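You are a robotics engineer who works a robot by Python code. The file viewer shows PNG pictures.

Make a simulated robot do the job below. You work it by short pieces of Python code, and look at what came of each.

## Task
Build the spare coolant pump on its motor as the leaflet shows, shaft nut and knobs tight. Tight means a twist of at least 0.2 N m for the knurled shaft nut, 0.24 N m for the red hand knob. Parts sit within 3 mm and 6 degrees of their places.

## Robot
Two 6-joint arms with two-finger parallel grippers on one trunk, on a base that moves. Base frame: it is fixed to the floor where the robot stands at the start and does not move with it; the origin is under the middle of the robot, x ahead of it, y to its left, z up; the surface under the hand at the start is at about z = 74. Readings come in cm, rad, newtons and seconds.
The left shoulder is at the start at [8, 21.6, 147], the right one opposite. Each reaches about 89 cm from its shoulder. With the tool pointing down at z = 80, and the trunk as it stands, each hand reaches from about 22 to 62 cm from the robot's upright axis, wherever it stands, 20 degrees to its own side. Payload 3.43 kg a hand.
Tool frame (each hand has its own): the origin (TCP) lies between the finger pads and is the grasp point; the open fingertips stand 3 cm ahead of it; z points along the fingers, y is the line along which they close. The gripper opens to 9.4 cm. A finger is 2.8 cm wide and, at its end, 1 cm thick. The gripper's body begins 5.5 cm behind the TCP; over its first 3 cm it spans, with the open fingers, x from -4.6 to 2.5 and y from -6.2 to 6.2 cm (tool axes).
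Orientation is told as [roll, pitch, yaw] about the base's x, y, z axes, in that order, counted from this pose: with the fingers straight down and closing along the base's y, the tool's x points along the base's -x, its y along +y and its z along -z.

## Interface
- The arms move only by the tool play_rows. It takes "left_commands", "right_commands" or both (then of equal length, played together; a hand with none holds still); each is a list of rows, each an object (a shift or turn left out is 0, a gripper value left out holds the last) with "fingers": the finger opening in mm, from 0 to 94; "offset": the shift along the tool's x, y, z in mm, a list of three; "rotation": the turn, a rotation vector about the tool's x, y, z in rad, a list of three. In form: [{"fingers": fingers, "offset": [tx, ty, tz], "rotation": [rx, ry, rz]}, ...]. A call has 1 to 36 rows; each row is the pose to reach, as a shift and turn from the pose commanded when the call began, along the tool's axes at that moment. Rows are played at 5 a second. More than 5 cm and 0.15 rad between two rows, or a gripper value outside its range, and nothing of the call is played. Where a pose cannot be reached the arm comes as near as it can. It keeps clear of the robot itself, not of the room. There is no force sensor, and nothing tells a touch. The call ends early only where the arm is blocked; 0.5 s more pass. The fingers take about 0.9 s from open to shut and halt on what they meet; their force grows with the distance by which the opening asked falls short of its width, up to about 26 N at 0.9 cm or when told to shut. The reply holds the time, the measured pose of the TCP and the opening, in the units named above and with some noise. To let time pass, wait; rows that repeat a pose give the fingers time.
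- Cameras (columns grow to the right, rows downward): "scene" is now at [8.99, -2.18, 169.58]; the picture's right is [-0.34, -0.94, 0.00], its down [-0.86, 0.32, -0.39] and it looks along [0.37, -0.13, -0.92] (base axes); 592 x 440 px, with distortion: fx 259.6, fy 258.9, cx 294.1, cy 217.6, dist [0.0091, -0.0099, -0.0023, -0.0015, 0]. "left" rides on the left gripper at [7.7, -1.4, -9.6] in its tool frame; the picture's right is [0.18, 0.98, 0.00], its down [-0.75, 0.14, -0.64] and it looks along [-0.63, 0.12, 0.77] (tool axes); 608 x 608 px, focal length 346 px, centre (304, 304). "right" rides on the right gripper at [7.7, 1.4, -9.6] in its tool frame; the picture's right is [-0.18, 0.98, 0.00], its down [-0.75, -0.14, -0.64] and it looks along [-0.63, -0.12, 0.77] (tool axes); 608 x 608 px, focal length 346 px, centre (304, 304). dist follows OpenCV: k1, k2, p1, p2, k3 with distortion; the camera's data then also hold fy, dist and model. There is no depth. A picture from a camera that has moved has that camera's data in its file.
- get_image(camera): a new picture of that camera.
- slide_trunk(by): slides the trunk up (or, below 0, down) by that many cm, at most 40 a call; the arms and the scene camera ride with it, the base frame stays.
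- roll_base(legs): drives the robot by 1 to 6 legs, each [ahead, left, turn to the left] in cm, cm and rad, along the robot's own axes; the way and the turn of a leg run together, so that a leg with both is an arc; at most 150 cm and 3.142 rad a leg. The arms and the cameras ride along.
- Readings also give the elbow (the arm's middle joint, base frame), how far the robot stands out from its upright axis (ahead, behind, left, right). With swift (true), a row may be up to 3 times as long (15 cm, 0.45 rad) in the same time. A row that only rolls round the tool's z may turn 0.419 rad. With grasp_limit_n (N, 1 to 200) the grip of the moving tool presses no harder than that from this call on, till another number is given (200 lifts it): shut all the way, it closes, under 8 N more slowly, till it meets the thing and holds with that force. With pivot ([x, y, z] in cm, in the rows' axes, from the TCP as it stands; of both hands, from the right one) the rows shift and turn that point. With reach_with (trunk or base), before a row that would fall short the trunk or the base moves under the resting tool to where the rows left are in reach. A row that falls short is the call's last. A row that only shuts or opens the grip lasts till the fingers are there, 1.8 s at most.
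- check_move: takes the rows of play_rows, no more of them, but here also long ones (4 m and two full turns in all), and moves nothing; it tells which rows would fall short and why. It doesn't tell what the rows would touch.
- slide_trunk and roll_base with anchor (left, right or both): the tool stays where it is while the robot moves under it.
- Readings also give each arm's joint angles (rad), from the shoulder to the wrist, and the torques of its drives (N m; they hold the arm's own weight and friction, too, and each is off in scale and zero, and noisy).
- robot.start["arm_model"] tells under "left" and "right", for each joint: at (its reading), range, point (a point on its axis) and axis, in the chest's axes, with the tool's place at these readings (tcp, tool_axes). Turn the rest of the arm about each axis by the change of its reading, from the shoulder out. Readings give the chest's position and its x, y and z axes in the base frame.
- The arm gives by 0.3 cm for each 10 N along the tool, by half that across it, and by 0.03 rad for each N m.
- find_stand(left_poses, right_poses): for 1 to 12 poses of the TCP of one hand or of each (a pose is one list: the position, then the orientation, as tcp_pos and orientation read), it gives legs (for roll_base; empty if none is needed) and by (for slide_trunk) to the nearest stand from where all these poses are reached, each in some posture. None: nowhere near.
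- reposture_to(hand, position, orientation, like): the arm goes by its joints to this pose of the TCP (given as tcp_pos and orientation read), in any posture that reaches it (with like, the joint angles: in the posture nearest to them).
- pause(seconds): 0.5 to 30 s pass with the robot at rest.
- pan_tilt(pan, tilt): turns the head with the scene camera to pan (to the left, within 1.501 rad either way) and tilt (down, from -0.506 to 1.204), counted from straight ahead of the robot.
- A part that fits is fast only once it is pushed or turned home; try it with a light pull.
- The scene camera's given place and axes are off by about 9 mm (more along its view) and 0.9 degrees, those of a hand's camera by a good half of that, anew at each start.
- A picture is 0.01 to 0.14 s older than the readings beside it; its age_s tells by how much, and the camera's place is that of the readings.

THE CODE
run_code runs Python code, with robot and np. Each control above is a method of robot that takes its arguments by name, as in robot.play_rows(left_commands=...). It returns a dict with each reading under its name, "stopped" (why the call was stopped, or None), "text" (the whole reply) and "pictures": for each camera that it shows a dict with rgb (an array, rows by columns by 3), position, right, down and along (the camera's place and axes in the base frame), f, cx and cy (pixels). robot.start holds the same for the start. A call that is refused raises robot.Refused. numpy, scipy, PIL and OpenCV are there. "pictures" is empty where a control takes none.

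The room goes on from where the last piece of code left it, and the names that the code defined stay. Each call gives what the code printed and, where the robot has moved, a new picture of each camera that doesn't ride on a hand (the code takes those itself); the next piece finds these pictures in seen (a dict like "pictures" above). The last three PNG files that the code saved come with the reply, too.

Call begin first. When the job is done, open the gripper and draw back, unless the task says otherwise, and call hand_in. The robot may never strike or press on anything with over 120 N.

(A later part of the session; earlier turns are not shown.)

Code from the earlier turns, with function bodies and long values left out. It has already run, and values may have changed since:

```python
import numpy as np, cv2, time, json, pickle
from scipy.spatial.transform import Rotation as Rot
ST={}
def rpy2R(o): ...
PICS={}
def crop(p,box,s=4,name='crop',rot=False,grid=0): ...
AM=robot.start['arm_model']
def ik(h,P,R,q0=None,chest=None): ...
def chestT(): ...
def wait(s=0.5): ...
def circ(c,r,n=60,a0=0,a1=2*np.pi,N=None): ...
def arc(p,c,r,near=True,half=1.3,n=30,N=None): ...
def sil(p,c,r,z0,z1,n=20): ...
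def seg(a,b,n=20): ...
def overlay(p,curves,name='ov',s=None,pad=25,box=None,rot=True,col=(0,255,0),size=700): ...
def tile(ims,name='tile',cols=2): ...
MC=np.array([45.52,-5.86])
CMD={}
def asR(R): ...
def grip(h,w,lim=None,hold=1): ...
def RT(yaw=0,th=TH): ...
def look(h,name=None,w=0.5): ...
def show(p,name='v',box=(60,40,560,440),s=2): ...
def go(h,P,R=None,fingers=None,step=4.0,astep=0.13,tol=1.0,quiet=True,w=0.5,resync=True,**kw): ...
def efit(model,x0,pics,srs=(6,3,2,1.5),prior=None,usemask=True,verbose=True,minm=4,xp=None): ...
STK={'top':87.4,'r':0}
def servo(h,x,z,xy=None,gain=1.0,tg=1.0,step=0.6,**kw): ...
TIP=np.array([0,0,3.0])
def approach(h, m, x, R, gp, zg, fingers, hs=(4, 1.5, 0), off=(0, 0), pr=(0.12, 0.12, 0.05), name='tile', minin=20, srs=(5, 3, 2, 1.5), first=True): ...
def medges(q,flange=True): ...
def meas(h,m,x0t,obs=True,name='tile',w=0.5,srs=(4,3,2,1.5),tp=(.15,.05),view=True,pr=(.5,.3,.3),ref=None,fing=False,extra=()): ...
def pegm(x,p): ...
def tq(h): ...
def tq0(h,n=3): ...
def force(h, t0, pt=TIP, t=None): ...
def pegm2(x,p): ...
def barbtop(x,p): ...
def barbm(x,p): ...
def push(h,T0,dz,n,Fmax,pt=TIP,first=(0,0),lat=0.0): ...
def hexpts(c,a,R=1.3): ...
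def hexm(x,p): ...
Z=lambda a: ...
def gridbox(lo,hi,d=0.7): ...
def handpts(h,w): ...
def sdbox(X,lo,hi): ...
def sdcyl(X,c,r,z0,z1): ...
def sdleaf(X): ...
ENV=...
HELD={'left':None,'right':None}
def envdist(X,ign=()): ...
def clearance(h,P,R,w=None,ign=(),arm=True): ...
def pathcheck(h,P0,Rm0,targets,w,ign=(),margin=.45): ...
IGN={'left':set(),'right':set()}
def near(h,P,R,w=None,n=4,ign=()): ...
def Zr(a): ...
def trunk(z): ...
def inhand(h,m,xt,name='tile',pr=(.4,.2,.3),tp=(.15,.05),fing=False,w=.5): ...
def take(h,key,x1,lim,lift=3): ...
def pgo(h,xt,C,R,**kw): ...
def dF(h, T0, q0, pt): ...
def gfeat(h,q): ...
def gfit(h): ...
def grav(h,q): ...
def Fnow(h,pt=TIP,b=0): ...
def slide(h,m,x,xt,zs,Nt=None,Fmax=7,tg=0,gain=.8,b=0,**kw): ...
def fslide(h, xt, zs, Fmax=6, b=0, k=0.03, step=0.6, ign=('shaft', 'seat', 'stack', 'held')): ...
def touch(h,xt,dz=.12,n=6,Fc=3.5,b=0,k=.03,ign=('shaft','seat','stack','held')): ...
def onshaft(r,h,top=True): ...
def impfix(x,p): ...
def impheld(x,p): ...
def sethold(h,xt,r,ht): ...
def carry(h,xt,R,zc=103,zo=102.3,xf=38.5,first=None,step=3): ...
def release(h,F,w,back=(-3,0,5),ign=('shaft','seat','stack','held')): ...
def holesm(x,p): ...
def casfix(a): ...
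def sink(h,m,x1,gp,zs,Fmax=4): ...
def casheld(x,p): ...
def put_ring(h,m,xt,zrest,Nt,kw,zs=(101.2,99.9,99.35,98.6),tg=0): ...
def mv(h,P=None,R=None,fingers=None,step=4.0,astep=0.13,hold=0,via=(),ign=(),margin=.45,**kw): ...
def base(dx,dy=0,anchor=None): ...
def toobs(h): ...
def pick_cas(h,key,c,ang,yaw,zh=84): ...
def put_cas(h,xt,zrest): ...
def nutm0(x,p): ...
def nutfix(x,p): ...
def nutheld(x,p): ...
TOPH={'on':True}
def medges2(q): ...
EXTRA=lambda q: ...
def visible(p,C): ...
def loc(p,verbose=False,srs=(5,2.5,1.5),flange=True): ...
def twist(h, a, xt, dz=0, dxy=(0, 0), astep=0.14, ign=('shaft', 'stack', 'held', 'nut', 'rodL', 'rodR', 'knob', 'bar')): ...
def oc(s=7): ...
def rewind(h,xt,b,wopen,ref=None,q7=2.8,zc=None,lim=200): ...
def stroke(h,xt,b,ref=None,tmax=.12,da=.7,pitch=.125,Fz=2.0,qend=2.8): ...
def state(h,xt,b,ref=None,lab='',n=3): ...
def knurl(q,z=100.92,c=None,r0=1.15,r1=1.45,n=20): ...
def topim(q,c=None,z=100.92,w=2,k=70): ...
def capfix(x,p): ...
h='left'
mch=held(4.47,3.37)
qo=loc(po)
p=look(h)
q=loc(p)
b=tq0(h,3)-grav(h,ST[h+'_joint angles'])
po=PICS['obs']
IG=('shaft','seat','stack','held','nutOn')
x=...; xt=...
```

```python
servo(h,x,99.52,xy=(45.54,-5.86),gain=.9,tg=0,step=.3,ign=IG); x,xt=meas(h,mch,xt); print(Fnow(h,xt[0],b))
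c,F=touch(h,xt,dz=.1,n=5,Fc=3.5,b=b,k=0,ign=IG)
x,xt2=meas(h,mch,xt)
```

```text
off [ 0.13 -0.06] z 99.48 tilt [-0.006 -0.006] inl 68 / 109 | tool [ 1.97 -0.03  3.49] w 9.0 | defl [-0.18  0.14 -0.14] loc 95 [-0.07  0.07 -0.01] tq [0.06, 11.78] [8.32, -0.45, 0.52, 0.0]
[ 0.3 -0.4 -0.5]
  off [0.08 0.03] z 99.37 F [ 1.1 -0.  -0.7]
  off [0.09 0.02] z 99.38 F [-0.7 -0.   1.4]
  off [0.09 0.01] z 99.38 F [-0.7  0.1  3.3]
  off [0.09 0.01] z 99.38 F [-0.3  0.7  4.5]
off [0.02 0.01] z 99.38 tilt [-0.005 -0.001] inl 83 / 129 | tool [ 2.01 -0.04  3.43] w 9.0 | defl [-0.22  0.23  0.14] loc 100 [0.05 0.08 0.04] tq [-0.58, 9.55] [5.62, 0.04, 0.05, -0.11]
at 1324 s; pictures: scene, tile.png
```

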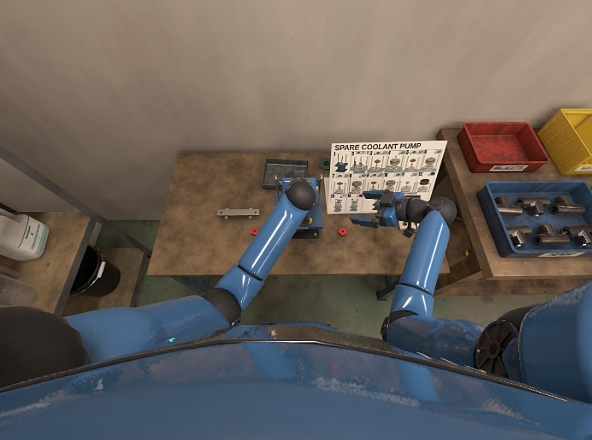

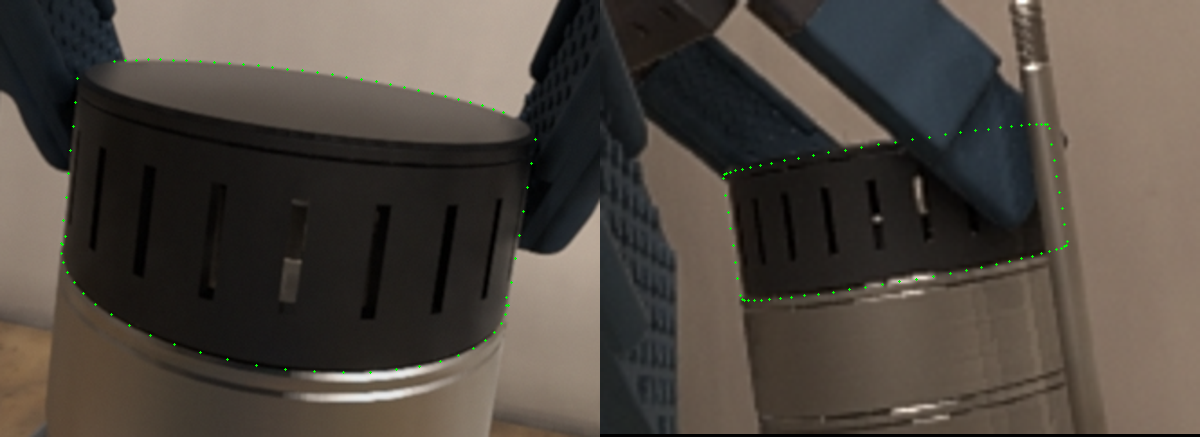

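```python
mv(h,CMD[h][0]+[0,0,.17],ign=IG); wait(); print(Fnow(h,xt[0],b))
grip(h,94,lim=200); HELD[h]=None; wait()
x,xt3=meas(h,mch,xt)
print(Fnow(h,xt[0],b))
```

```text
[-0.3  0.1  3.3]
off [0.08 0.01] z 99.35 tilt [-0.01  -0.002] inl 87 / 128 | tool [ 1.91 -0.02  3.4 ] w 9.36 | defl [-0.17  0.21 -0.13] loc 97 [-0.09 -0.   -0.01] tq [-0.18, 11.83] [7.81, -0.41, 0.48, -0.01]
[-0.1 -0.2  0.3]
at 1327 s; pictures: scene, tile.png
```

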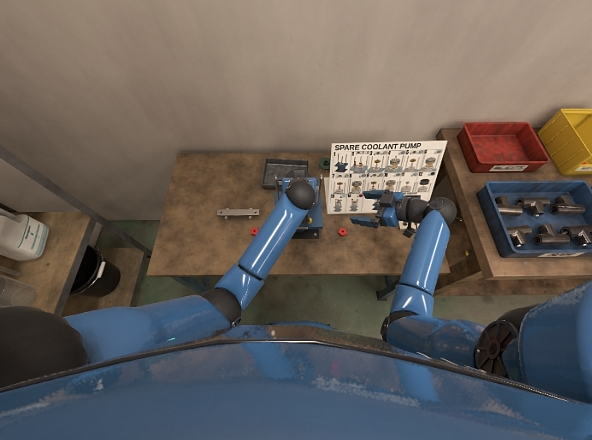

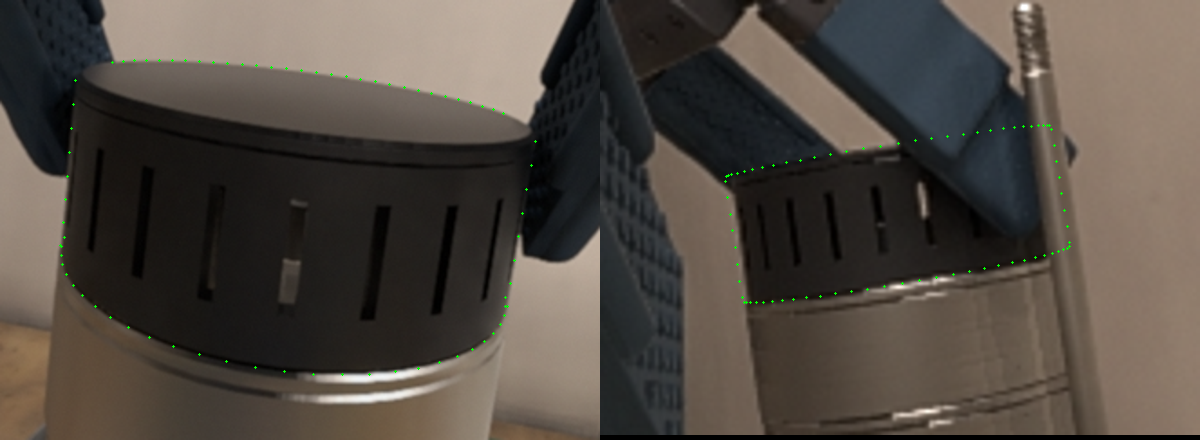

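```python
mv(h,CMD[h][0]+[-2.5,0,3.5],step=.7,ign=IG); wait()
ENV['stack']=('c',MC,4.5,86,102.78); STK['top']=102.77; ENV.pop('nutOn'); ENV.pop('shaft')
go(h,[37,MC[1],108.5],[0,-.6,0],step=2)
p=look(h,'cap1'); q=loc(p); qo=loc(look('right','obs',0)); print(q['inl'],qo['inl'])
mtop=lambda x,p:[arc(p,np.r_[x[:2],x[2]-.04],4.45,False,1.45,30)]+sil(p,x[:2],4.48,99.7,102.4,10)
xx=efit(mtop,[*MC,102.75],[q,qo],srs=(4,2,1.5),prior=[.5]*3); print(xx[:2]-MC)
tile([overlay(a,mtop(xx,a),name=None,size=700,pad=40) for a in (q,qo)])
```

```text
149 114
fit [ 45.705  -5.826 102.755] n 79 inl 67 med 0.18
[0.185 0.034]
at 1331 s; pictures: scene, tile.png
```

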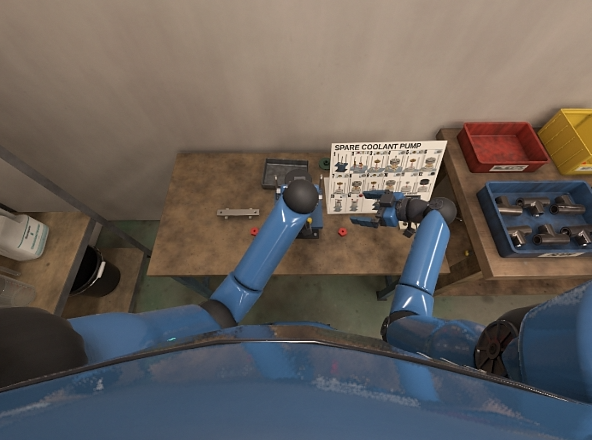

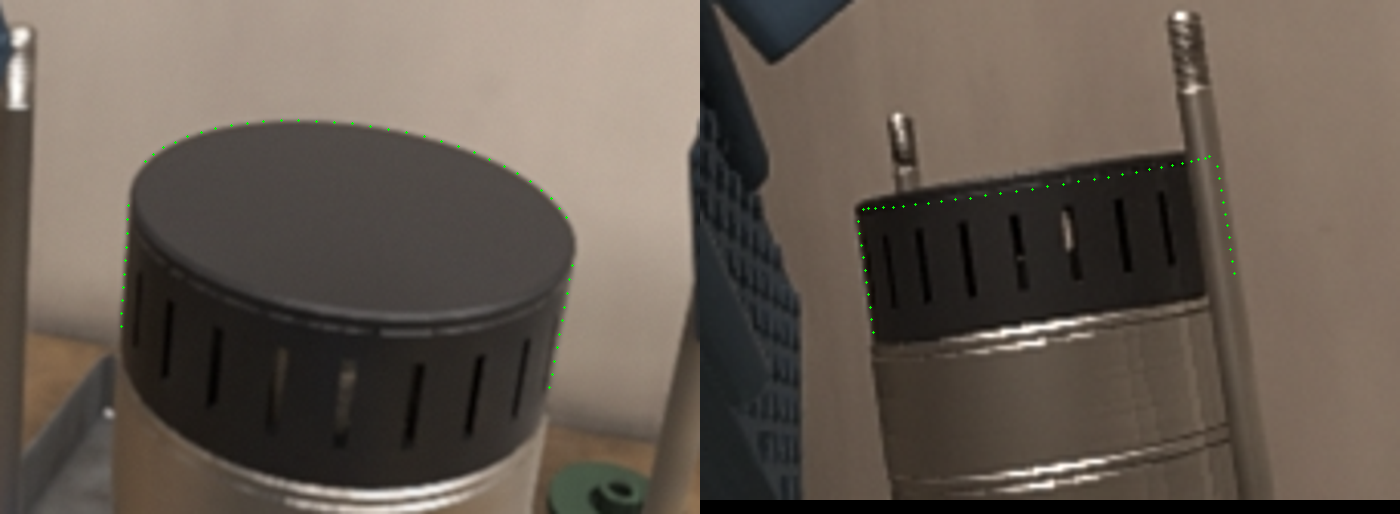

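```python
go(h,[35,MC[1]+14,104],[0,-.8,-.6],w=0)
go(h,[41,12,102],[0,-.95,-1.3])
p=look(h,'cap2'); q=loc(p); print(q['inl'],q['dx'])
def silfit(q,z0,z1,r=4.49):
    m=lambda x,p: sil(p,x[:2],x[2],z0,z1,14)
    x=efit(m,[*MC,r],q,srs=(3,2,1.5),prior=[.5,.5,.03],verbose=False); return (x-[*MC,0]).round(3),efit.inl,efit.n
qs=[q,loc(PICS['cap1'])]
for z0,z1 in ((99.8,102.3),(96.7,99.0),(93.7,96.0),(90.7,93)): print(z0,silfit(qs,z0,z1))
overlay(q,sil(q,MC,4.49,88,102.6,40),'ov',size=900,pad=30)
```

```text
94 [ 0.07  -0.055  0.167 -0.001  0.    -0.001]
99.8 (array([0.136, 0.036, 4.454]), 56, 56)
96.7 (array([ 0.028, -0.012,  4.491]), 38, 54)
93.7 (array([ 0.011, -0.116,  4.496]), 52, 55)
90.7 (array([-0.065, -0.05 ,  4.47 ]), 47, 56)
at 1335 s; pictures: scene, ov.png
```

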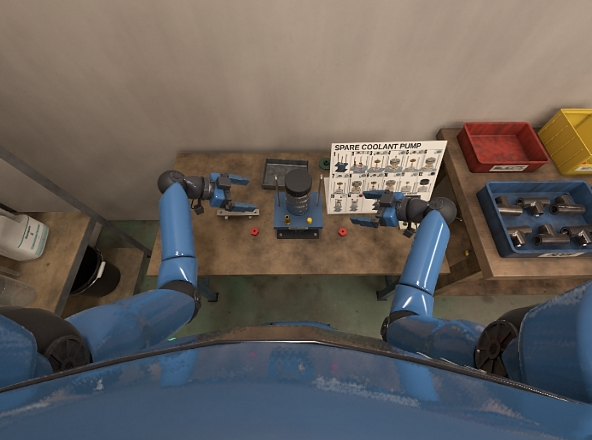

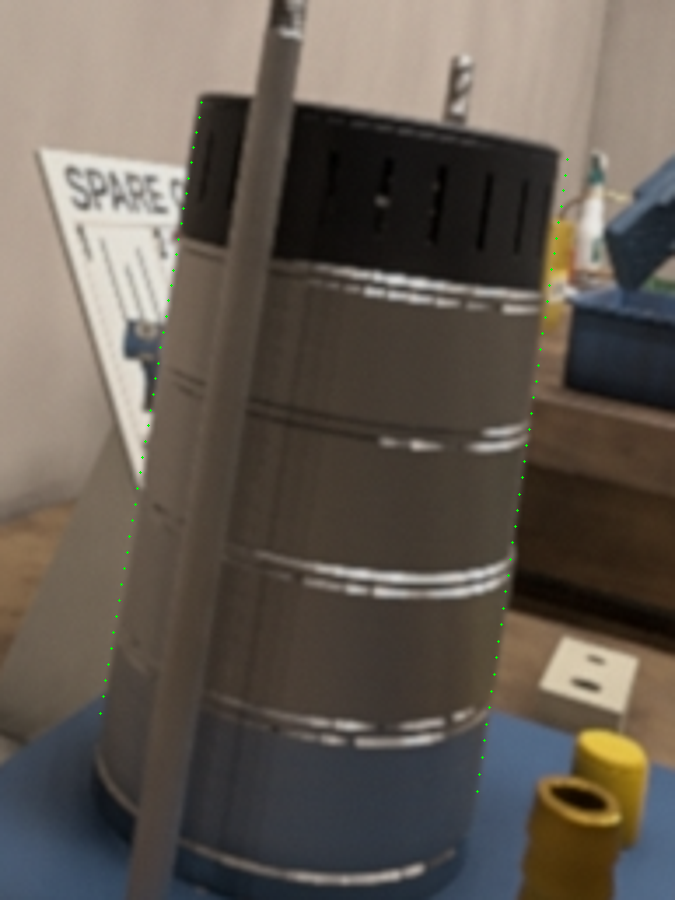

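```python
def reachc(h,P,R,z):
    c,C=chestT(); c=c.copy(); c[2]=z; q,m=ik(h,P,asR(R),chest=(c,C)); return q.round(2),round(float(m),2)
for z in (149,141,135,130,126):
    print(z,reachc('left',[48.6,19,78.3],[0,0,-np.pi/2],z),reachc('left',[39.6,11.9,77.5],[0,0,0],z))
for yw in (np.pi/2,-np.pi/2):
    for z in (106,109,111): print(yw,z,reachc('left',[*MC,z],[0,0,yw],149))
for hh,y in (('left',1.33),('right',-13.05),('left',-13.05)):
    for z in (106.5,109,111): print(hh,y,z,reachc(hh,[45.5,y,z],[0,0,0],149),reachc(hh,[45.5,y,z],[0,0,0],150.7))
print(AM['left']['range'])
```

```text
149 (array([ 0.02,  0.68,  0.  ,  0.31,  0.  , -0.99, -1.59]), -9.0) (array([-0.13,  0.73,  0.  ,  0.01,  0.  , -0.73,  0.13]), -9.0)
141 (array([ 0.02,  0.68,  0.  ,  0.49,  0.  , -1.17, -1.59]), -9.0) (array([-0.13,  0.34,  0.  ,  1.03,  0.  , -1.37,  0.13]), 0.64)
135 (array([ 0.02,  0.61,  0.  ,  0.81,  0.  , -1.42, -1.59]), 0.59) (array([-0.13,  0.3 ,  0.  ,  1.28,  0.  , -1.58,  0.13]), 0.43)
130 (array([ 0.02,  0.57,  0.  ,  1.04,  0.  , -1.6 , -1.59]), 0.4) (array([-0.13,  0.29,  0.  ,  1.45,  0.  , -1.74,  0.13]), 0.27)
126 (array([ 0.02,  0.57,  0.  ,  1.17,  0.  , -1.73, -1.59]), 0.28) (array([-0.13,  0.3 ,  0.  ,  1.55,  0.  , -1.86,  0.13]), 0.15)
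1.5707963267948966 106 (array([-0.43,  0.65,  0.  ,  1.16,  0.  , -1.81,  2.01]), 0.19)
1.5707963267948966 109 (array([-0.43,  0.67,  0.  ,  1.23,  0.  , -1.9 ,  2.01]), 0.11)
1.5707963267948966 111 (array([-0.43,  0.68,  0.  ,  1.26,  0.  , -1.95,  2.01]), 0.06)
-1.5707963267948966 106 (array([-0.43,  0.65,  0.  ,  1.16,  0.  , -1.81, -1.14]), 0.19)
-1.5707963267948966 109 (array([-0.43,  0.67,  0.  ,  1.23,  0.  , -1.9 , -1.14]), 0.11)
-1.5707963267948966 111 (array([-0.43,  0.68,  0.  ,  1.26,  0.  , -1.95, -1.14]), 0.06)
left 1.33 106.5 (array([-0.31,  0.57,  0.  ,  1.32,  0.  , -1.89,  0.31]), 0.12) (array([-0.31,  0.56,  0.  ,  1.28,  0.  , -1.84,  0.31]), 0.16)
left 1.33 109 (array([-0.31,  0.59,  0.  ,  1.37,  0.  , -1.96,  0.31]), 0.05) (array([-0.31,  0.58,  0.  ,  1.34,  0.  , -1.91,  0.31]), 0.09)
left 1.33 111 (array([-0.31,  0.61,  0.  ,  1.4 ,  0.  , -2.01,  0.31]), -0.0) (array([-0.31,  0.59,  0.  ,  1.38,  0.  , -1.97,  0.31]), 0.04)
right -13.05 106.5 (array([-0.23,  0.53,  0.  ,  1.38,  0.  , -1.92,  0.23]), 0.09) (array([-0.23,  0.52,  0.  ,  1.35,  0.  , -1.87,  0.23]), 0.14)
right -13.05 109 (array([-0.23,  0.55,  0.  ,  1.43,  0.  , -1.98,  0.23]), 0.02) (array([-0.23,  0.54,  0.  ,  1.4 ,  0.  , -1.94,  0.23]), 0.07)
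right -13.05 111 (array([-0.23,  0.57,  0.  ,  1.46,  0.  , -2.04,  0.23]), -0.03) (array([-0.23,  0.56,  0.  ,  1.44,  0.  , -1.99,  0.23]), 0.02)
left -13.05 106.5 (array([-0.54,  0.78,  0.  ,  0.95,  0.  , -1.72,  0.54]), 0.28) (array([-0.54,  0.78,  0.  ,  0.9 ,  0.  , -1.67,  0.54]), 0.33)
left -13.05 109 (array([-0.54,  0.79,  0.  ,  1.01,  0.  , -1.8 ,  0.54]), 0.21) (array([-0.54,  0.78,  0.  ,  0.97,  0.  , -1.75,  0.54]), 0.26)
left -13.05 111 (array([-0.54,  0.8 ,  0.  ,  1.05,  0.  , -1.85,  0.54]), 0.16) (array([-0.54,  0.79,  0.  ,  1.02,  0.  , -1.8 ,  0.54]), 0.2)
[[-1.8675, 1.8675], [-1.15192, 2.16421], [0.0, 0.0], [0.03491, 2.56563], [-2.86234, 2.86234], [-2.00713, 2.00713], [-3.00197, 3.00197]]
at 1335 s; pictures: none, as the robot has not moved
```

```python
go(h,[44,19,94],[0,-.2,-1.2],fingers=60)
trunk(136)
go(h,[48.6,17,85],[0,0,-np.pi/2]); look(h,'br1')
go(h,[46,19,84],[0,0,-.3]); look(h,'br2')
go(h,[44,19,82],[0,-.6,0]); look(h,'br3')
for n in ('br1','br2','br3'): show(PICS[n],n,box=(0,0,608,608),s=1.5)
```

```text
chest 136.11
at 1349 s; pictures: scene, br1.png, br2.png, br3.png
```

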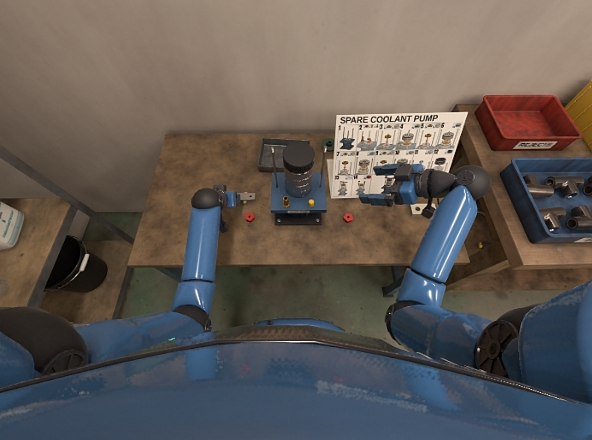

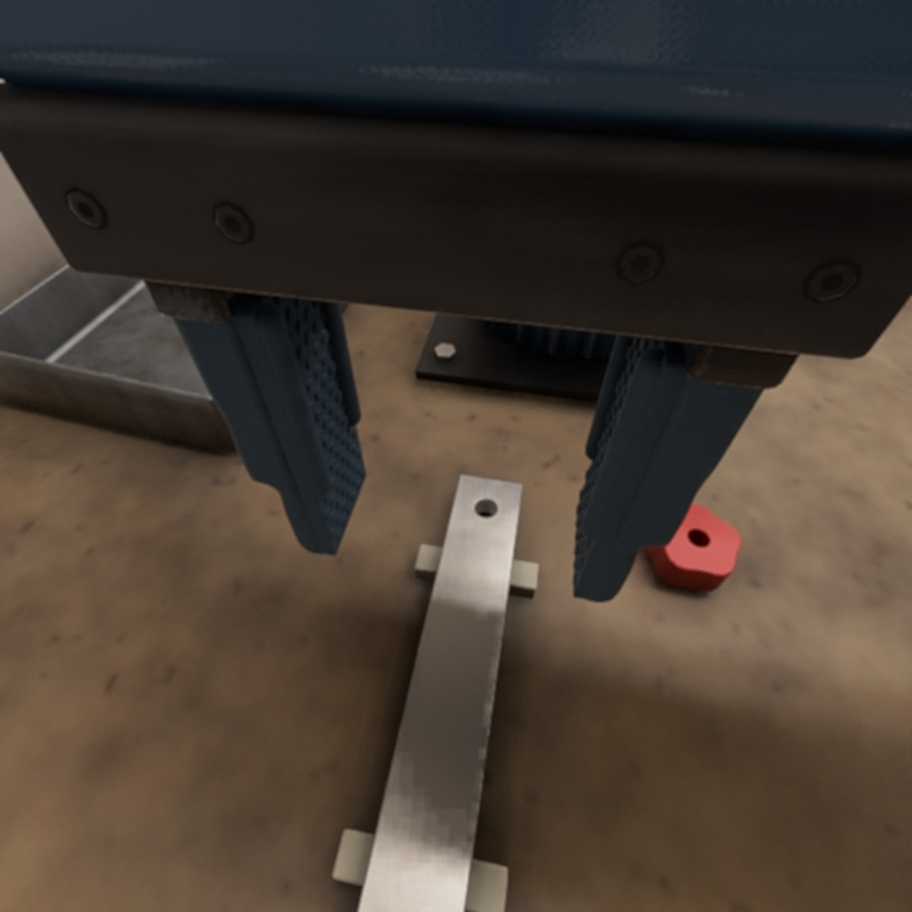

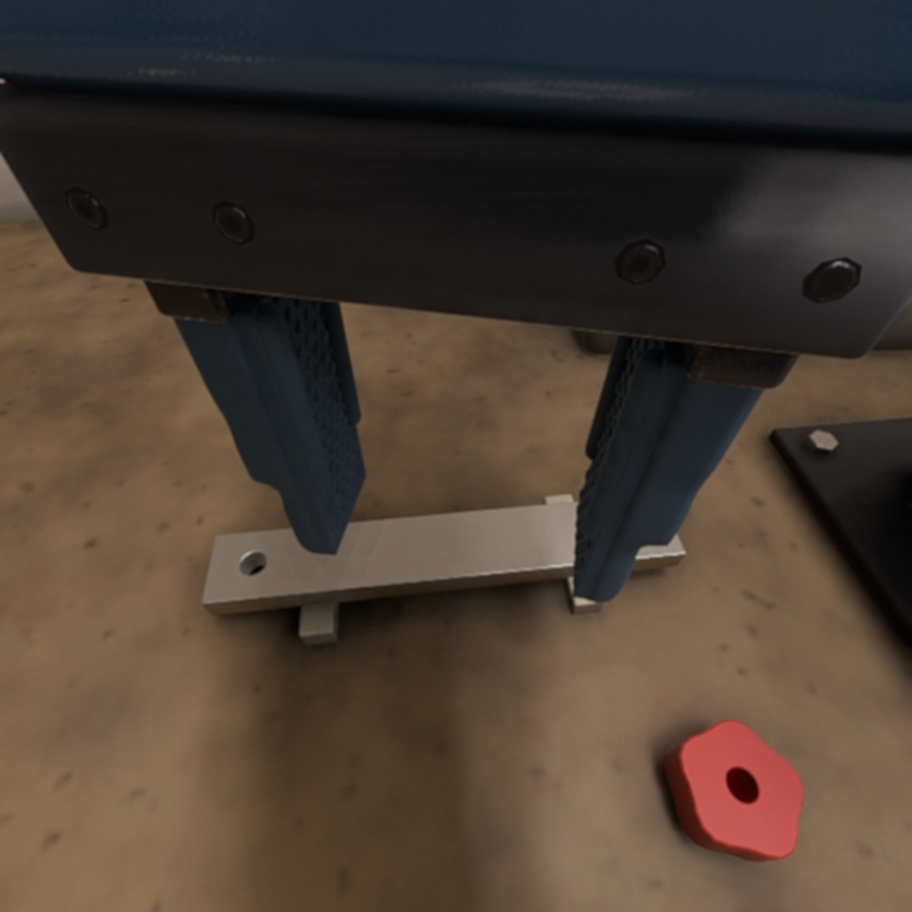

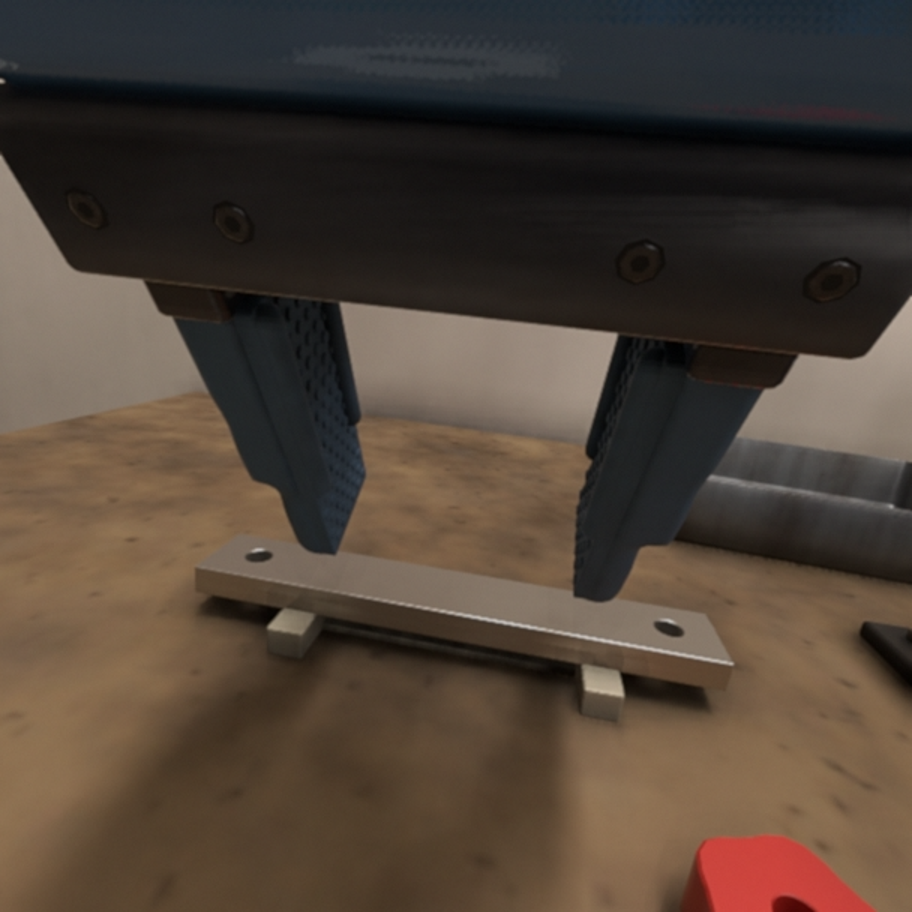

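```python
def barcurves(p,c,Rb,L,W,T,rh,D=7.2,ch=.03):
    # c: centre of the top face; Rb columns: across, along, up
    f=lambda a,b,z: c+Rb@np.array([a,b,z]); cam=Rb.T@(p['position']-c); o=[]
    for s in(1,-1):
        vis=cam[0]*s>W/2
        o.append(seg(f(s*(W/2-ch),-L/2+.3,-ch),f(s*(W/2-ch),L/2-.3,-ch),40))
        if vis: o.append(seg(f(s*W/2,-L/2+.3,-T+ch),f(s*W/2,L/2-.3,-T+ch),40))
        o.append(seg(f(-W/2+.25,s*(L/2-ch),-ch),f(W/2-.25,s*(L/2-ch),-ch),8))
        if cam[1]*s>L/2: o.append(seg(f(-W/2+.25,s*L/2,-T+ch),f(W/2-.25,s*L/2,-T+ch),8))
        if vis:
            for e in(1,-1): o.append(seg(f(s*W/2,e*L/2,-.15),f(s*W/2,e*L/2,-T+.15),4))
        if cam[2]>1.5: o.append(circ(f(0,s*D,0 if cam[2]>0 else -T),rh,16,N=Rb[:,2]))
    return o
def barfix(x,p): return barcurves(p,np.array(x[:3]),Zr(x[3]),x[4],x[5],x[6],x[7],x[8])
ps=[PICS[n] for n in('br1','br2','br3')]
xb=efit(barfix,[48.6,19.1,76,0,17.6,2.6,1.0,.47,7.2],ps,srs=(8,5,3,2,1.5),prior=[1,1,.5,.05,1,.5,.5,.1,.2])
tile([overlay(p,barfix(xb,p),name=None,size=900) for p in ps],'tile',2)
crop(PICS['br3'],(100,110,500,280),4,'v',rot=True)
```

```text
fit [48.512 19.19  76.033  0.001 17.466  2.847  0.994  0.459  7.138] n 371 inl 245 med 0.41
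at 1349 s; pictures: tile.png, v.png
```

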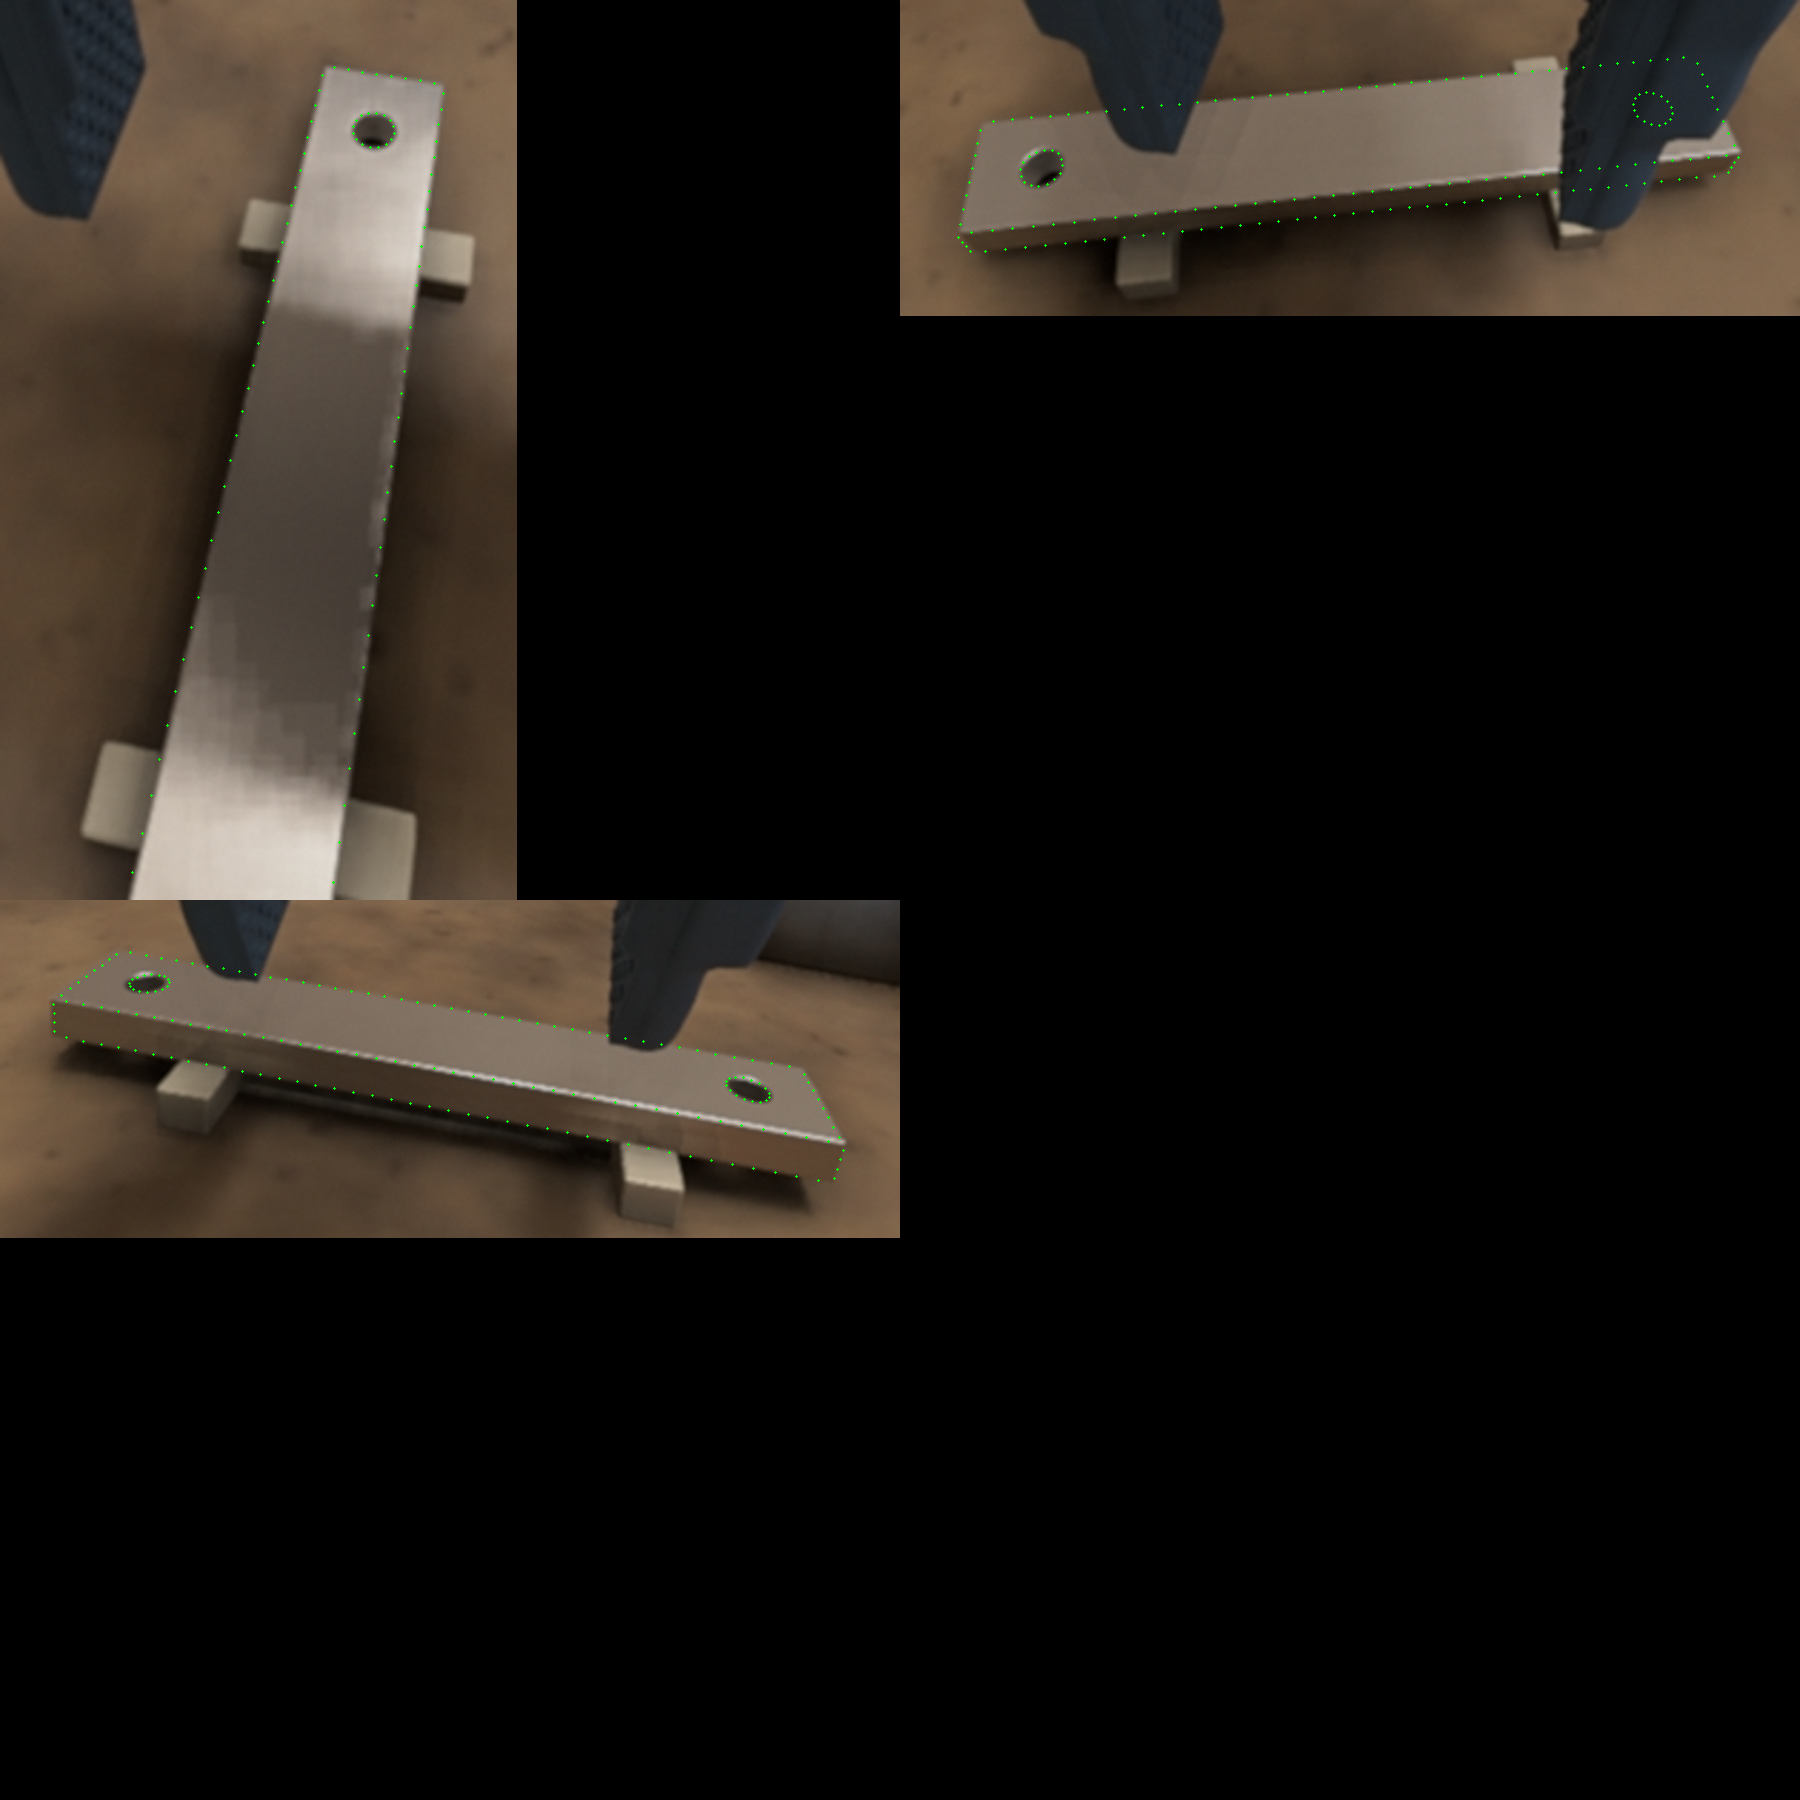

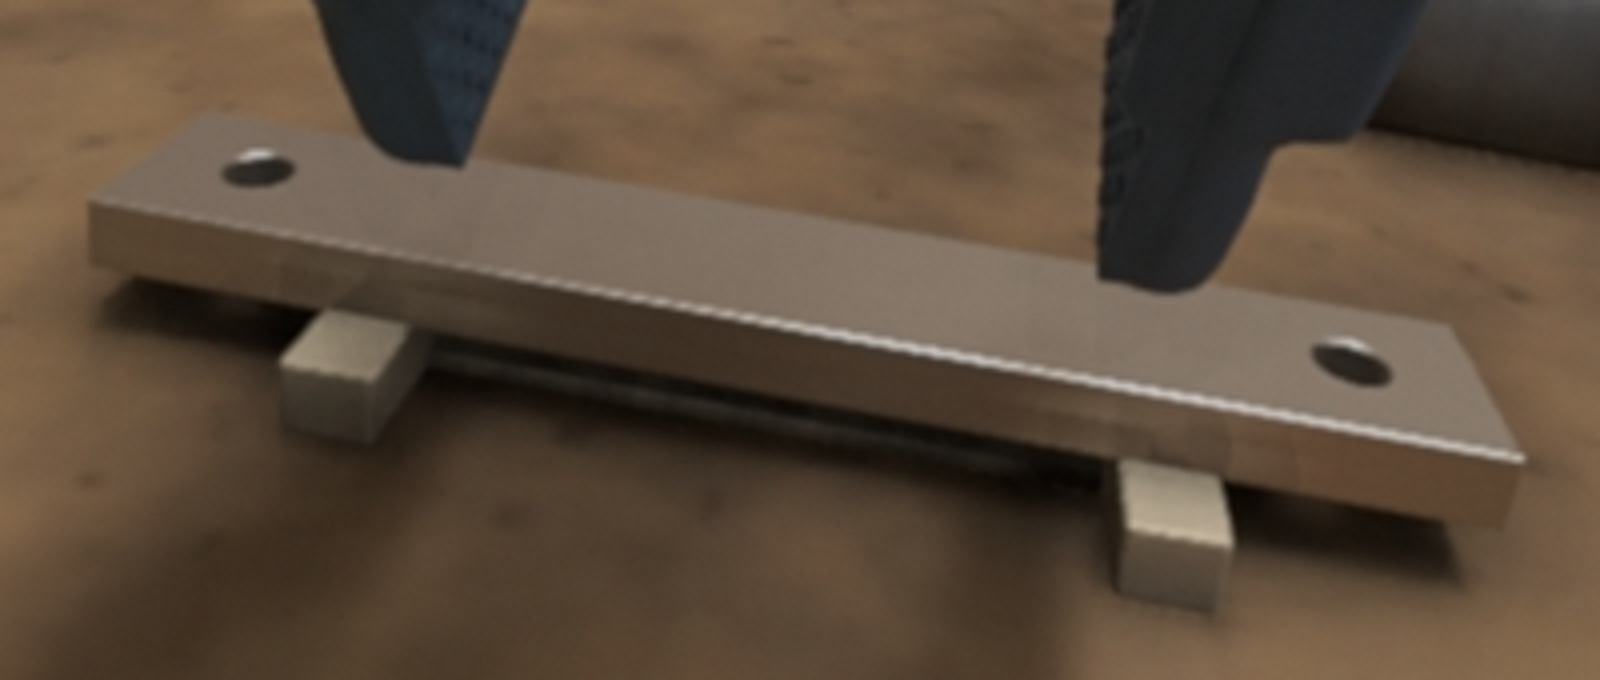

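```python
BL,BW,BT,BH=17.5,2.84,1.0,.465
mbar=lambda x,p: barcurves(p,np.array(x[:3]),Zr(.001),BL,BW,BT,BH,7.18)
ENV['bar']=('b',(47.1,10.4,75),(49.95,28,76.05))
ENV['rest1']=('b',(45.9,13.6,74),(51.1,15,75)); ENV['rest2']=('b',(45.9,23.5,74),(51.1,24.9,75))
IGN[h]=set()
RB=rpy2R([0,0,-np.pi/2+.001])
go(h,[46,19,85],[0,-.1,-.8],fingers=52,w=0)
x1=approach(h,mbar,[48.51,19.19,76.03],RB,TIP,75.27,52,hs=(4,2,.6,0),pr=(.15,.15,.08))
show(approach.p,'v',box=(0,0,608,608),s=1.5)
```

```text
dz 4 part [48.54 19.31 76.  ] inl 91 / 117 grip pt - goal [ 0.15  0.02 -0.12] rot [ 2. -5.  2.]
Traceback (most recent call last):
  File "code139", line 8, in <module>
    x1=approach(h,mbar,[48.51,19.19,76.03],RB,TIP,75.27,52,hs=(4,2,.6,0),pr=(.15,.15,.08))
ValueError: operands could not be broadcast together with shapes (8,2) (40,2)
at 1355 s; pictures: scene
```

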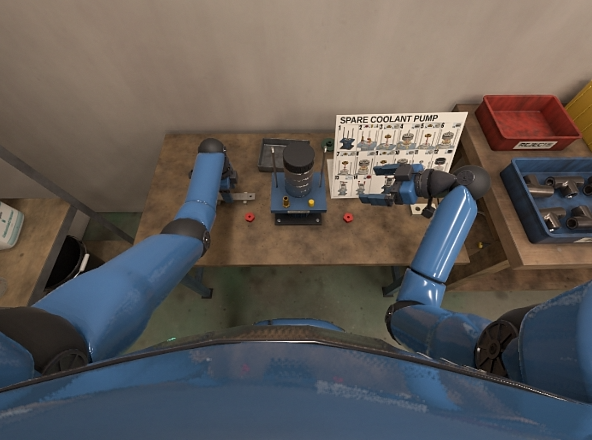

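```python
def barcurves(p,c,Rb,L,W,T,rh,D=7.2,ch=.03):
    f=lambda a,b,z: c+Rb@np.array([a,b,z]); cam=p.setdefault('_cam',Rb.T@(p['position']-c)); o=[]
    for s in(1,-1):
        vis=cam[0]*s>W/2+1
        if cam[2]>0 or vis: o.append(seg(f(s*(W/2-ch),-L/2+.3,-ch),f(s*(W/2-ch),L/2-.3,-ch),40))
        if vis or cam[2]<-T: o.append(seg(f(s*W/2,-L/2+.3,-T+ch),f(s*W/2,L/2-.3,-T+ch),40))
        ve=cam[1]*s>L/2+1
        if cam[2]>0 or ve: o.append(seg(f(-W/2+.25,s*(L/2-ch),-ch),f(W/2-.25,s*(L/2-ch),-ch),8))
        if ve or cam[2]<-T: o.append(seg(f(-W/2+.25,s*L/2,-T+ch),f(W/2-.25,s*L/2,-T+ch),8))
        for e in(1,-1):
            if vis or cam[1]*e>L/2+1: o.append(seg(f(s*W/2,e*L/2,-.15),f(s*W/2,e*L/2,-T+.15),5))
        if cam[2]>2.5 or cam[2]<-T-2.5: o.append(circ(f(0,s*D,0 if cam[2]>0 else -T),rh,16,N=Rb[:,2]))
    return o
x1=approach(h,mbar,[48.53,19.25,76.03],RB,TIP,75.27,52,hs=(2,.6,0),pr=(.15,.15,.08),first=False)
show(approach.p,'v',box=(0,0,608,608),s=1.5)
```

```text
dz 2 part [48.44 19.26 76.03] inl 86 / 117 grip pt - goal [-0.03  0.05  0.01] rot [ 2. -4.  2.]
dz 0.6 part [48.49 19.24 76.08] inl 86 / 113 grip pt - goal [0.03 0.02 0.12] rot [-8.  6. -6.]
dz 0 part [48.4  19.17 76.  ] inl 74 / 101 grip pt - goal [-0.02 -0.05 -0.09] rot [ 1. -4.  3.]
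at 1358 s; pictures: scene, tile.png, v.png
```

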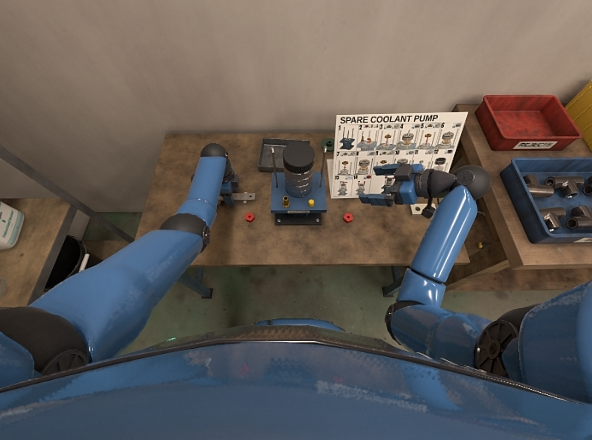

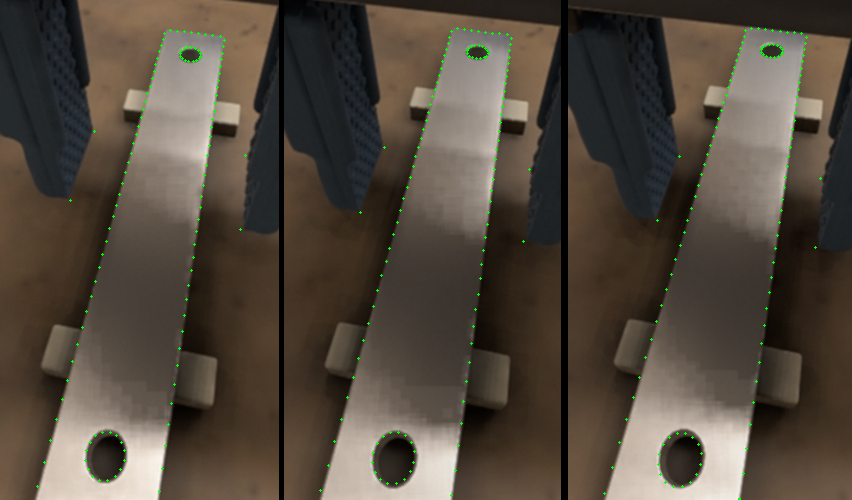

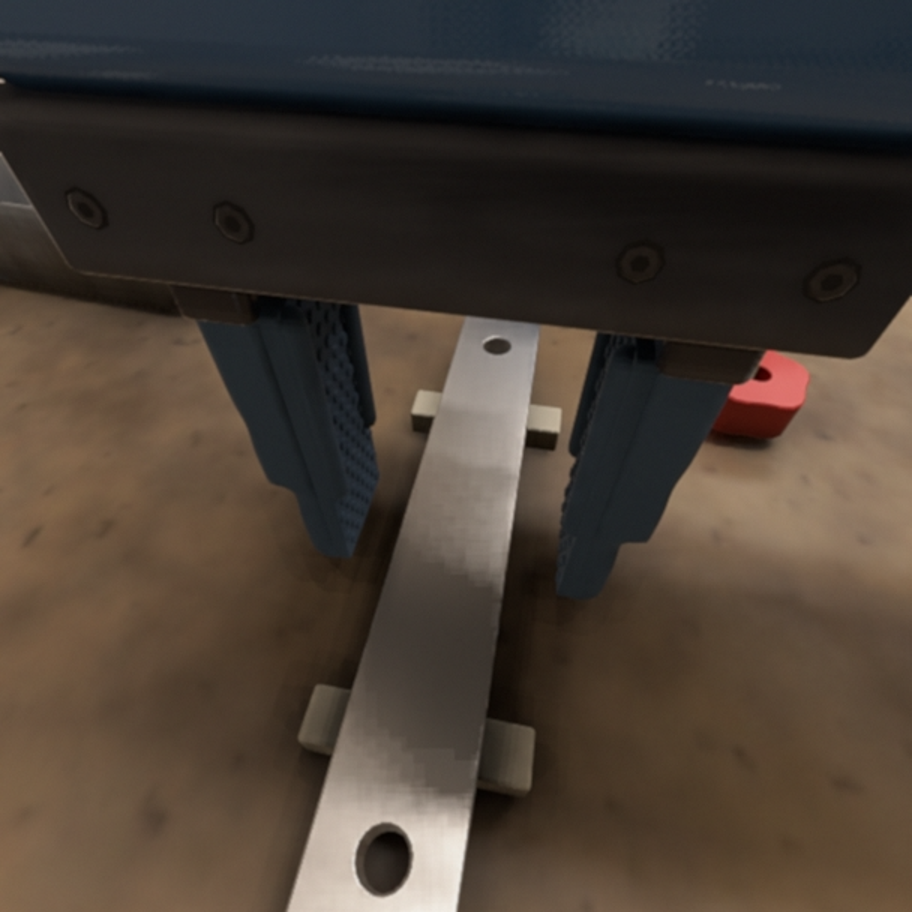

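```python
b0=tq0(h,2)-grav(h,ST[h+'_joint angles'])
p=approach.p
IGN[h]={'bar'}
print(grip(h,31)); print(grip(h,0,lim=10)); print(grip(h,0,lim=200))
mv(h,CMD[h][0]+[0,0,2],step=.5); wait()
ENV.pop('bar'); IGN[h]=set()
print('F',Fnow(h,TIP,b0))
BH=.5
# bar pose in the tool frame: centre of top face, rotation
ct=p['R'].T@(x1-p['tcp']); Rt=p['R'].T@Zr(.001); print(ct)
def barheld(Rb0):
    return lambda x,p: barcurves(p,np.array(x[:3]),Rot.from_rotvec(x[3:6]).as_matrix()@Rb0,BL,BW,BT,BH,7.195)
p=look(h,'bh1'); c=p['tcp']+p['R']@ct; Rb0=p['R']@Rt
m=barheld(Rb0); xx=efit(m,np.r_[c,0,0,0],[p],srs=(4,3,2,1.5),prior=[.2,.2,.2,.05,.01,.02])
ct=p['R'].T@(xx[:3]-p['tcp']); Rt=p['R'].T@Rot.from_rotvec(xx[3:]).as_matrix()@Rb0
print(ct,Rt.round(3))
overlay(p,m(xx,p),'ov',size=1100)
```

```text
3.12
2.79
2.78
F [-0.3  0.  -3.9]
[0.049 0.026 2.187]
fit [48.437 19.151 78.028  0.006 -0.     0.003] n 77 inl 52 med 0.4
[-0.    -0.019  2.214] [[ 0.001  1.    -0.005]
 [ 1.    -0.001  0.004]
 [ 0.004 -0.005 -1.   ]]
at 1364 s; pictures: scene, ov.png
```

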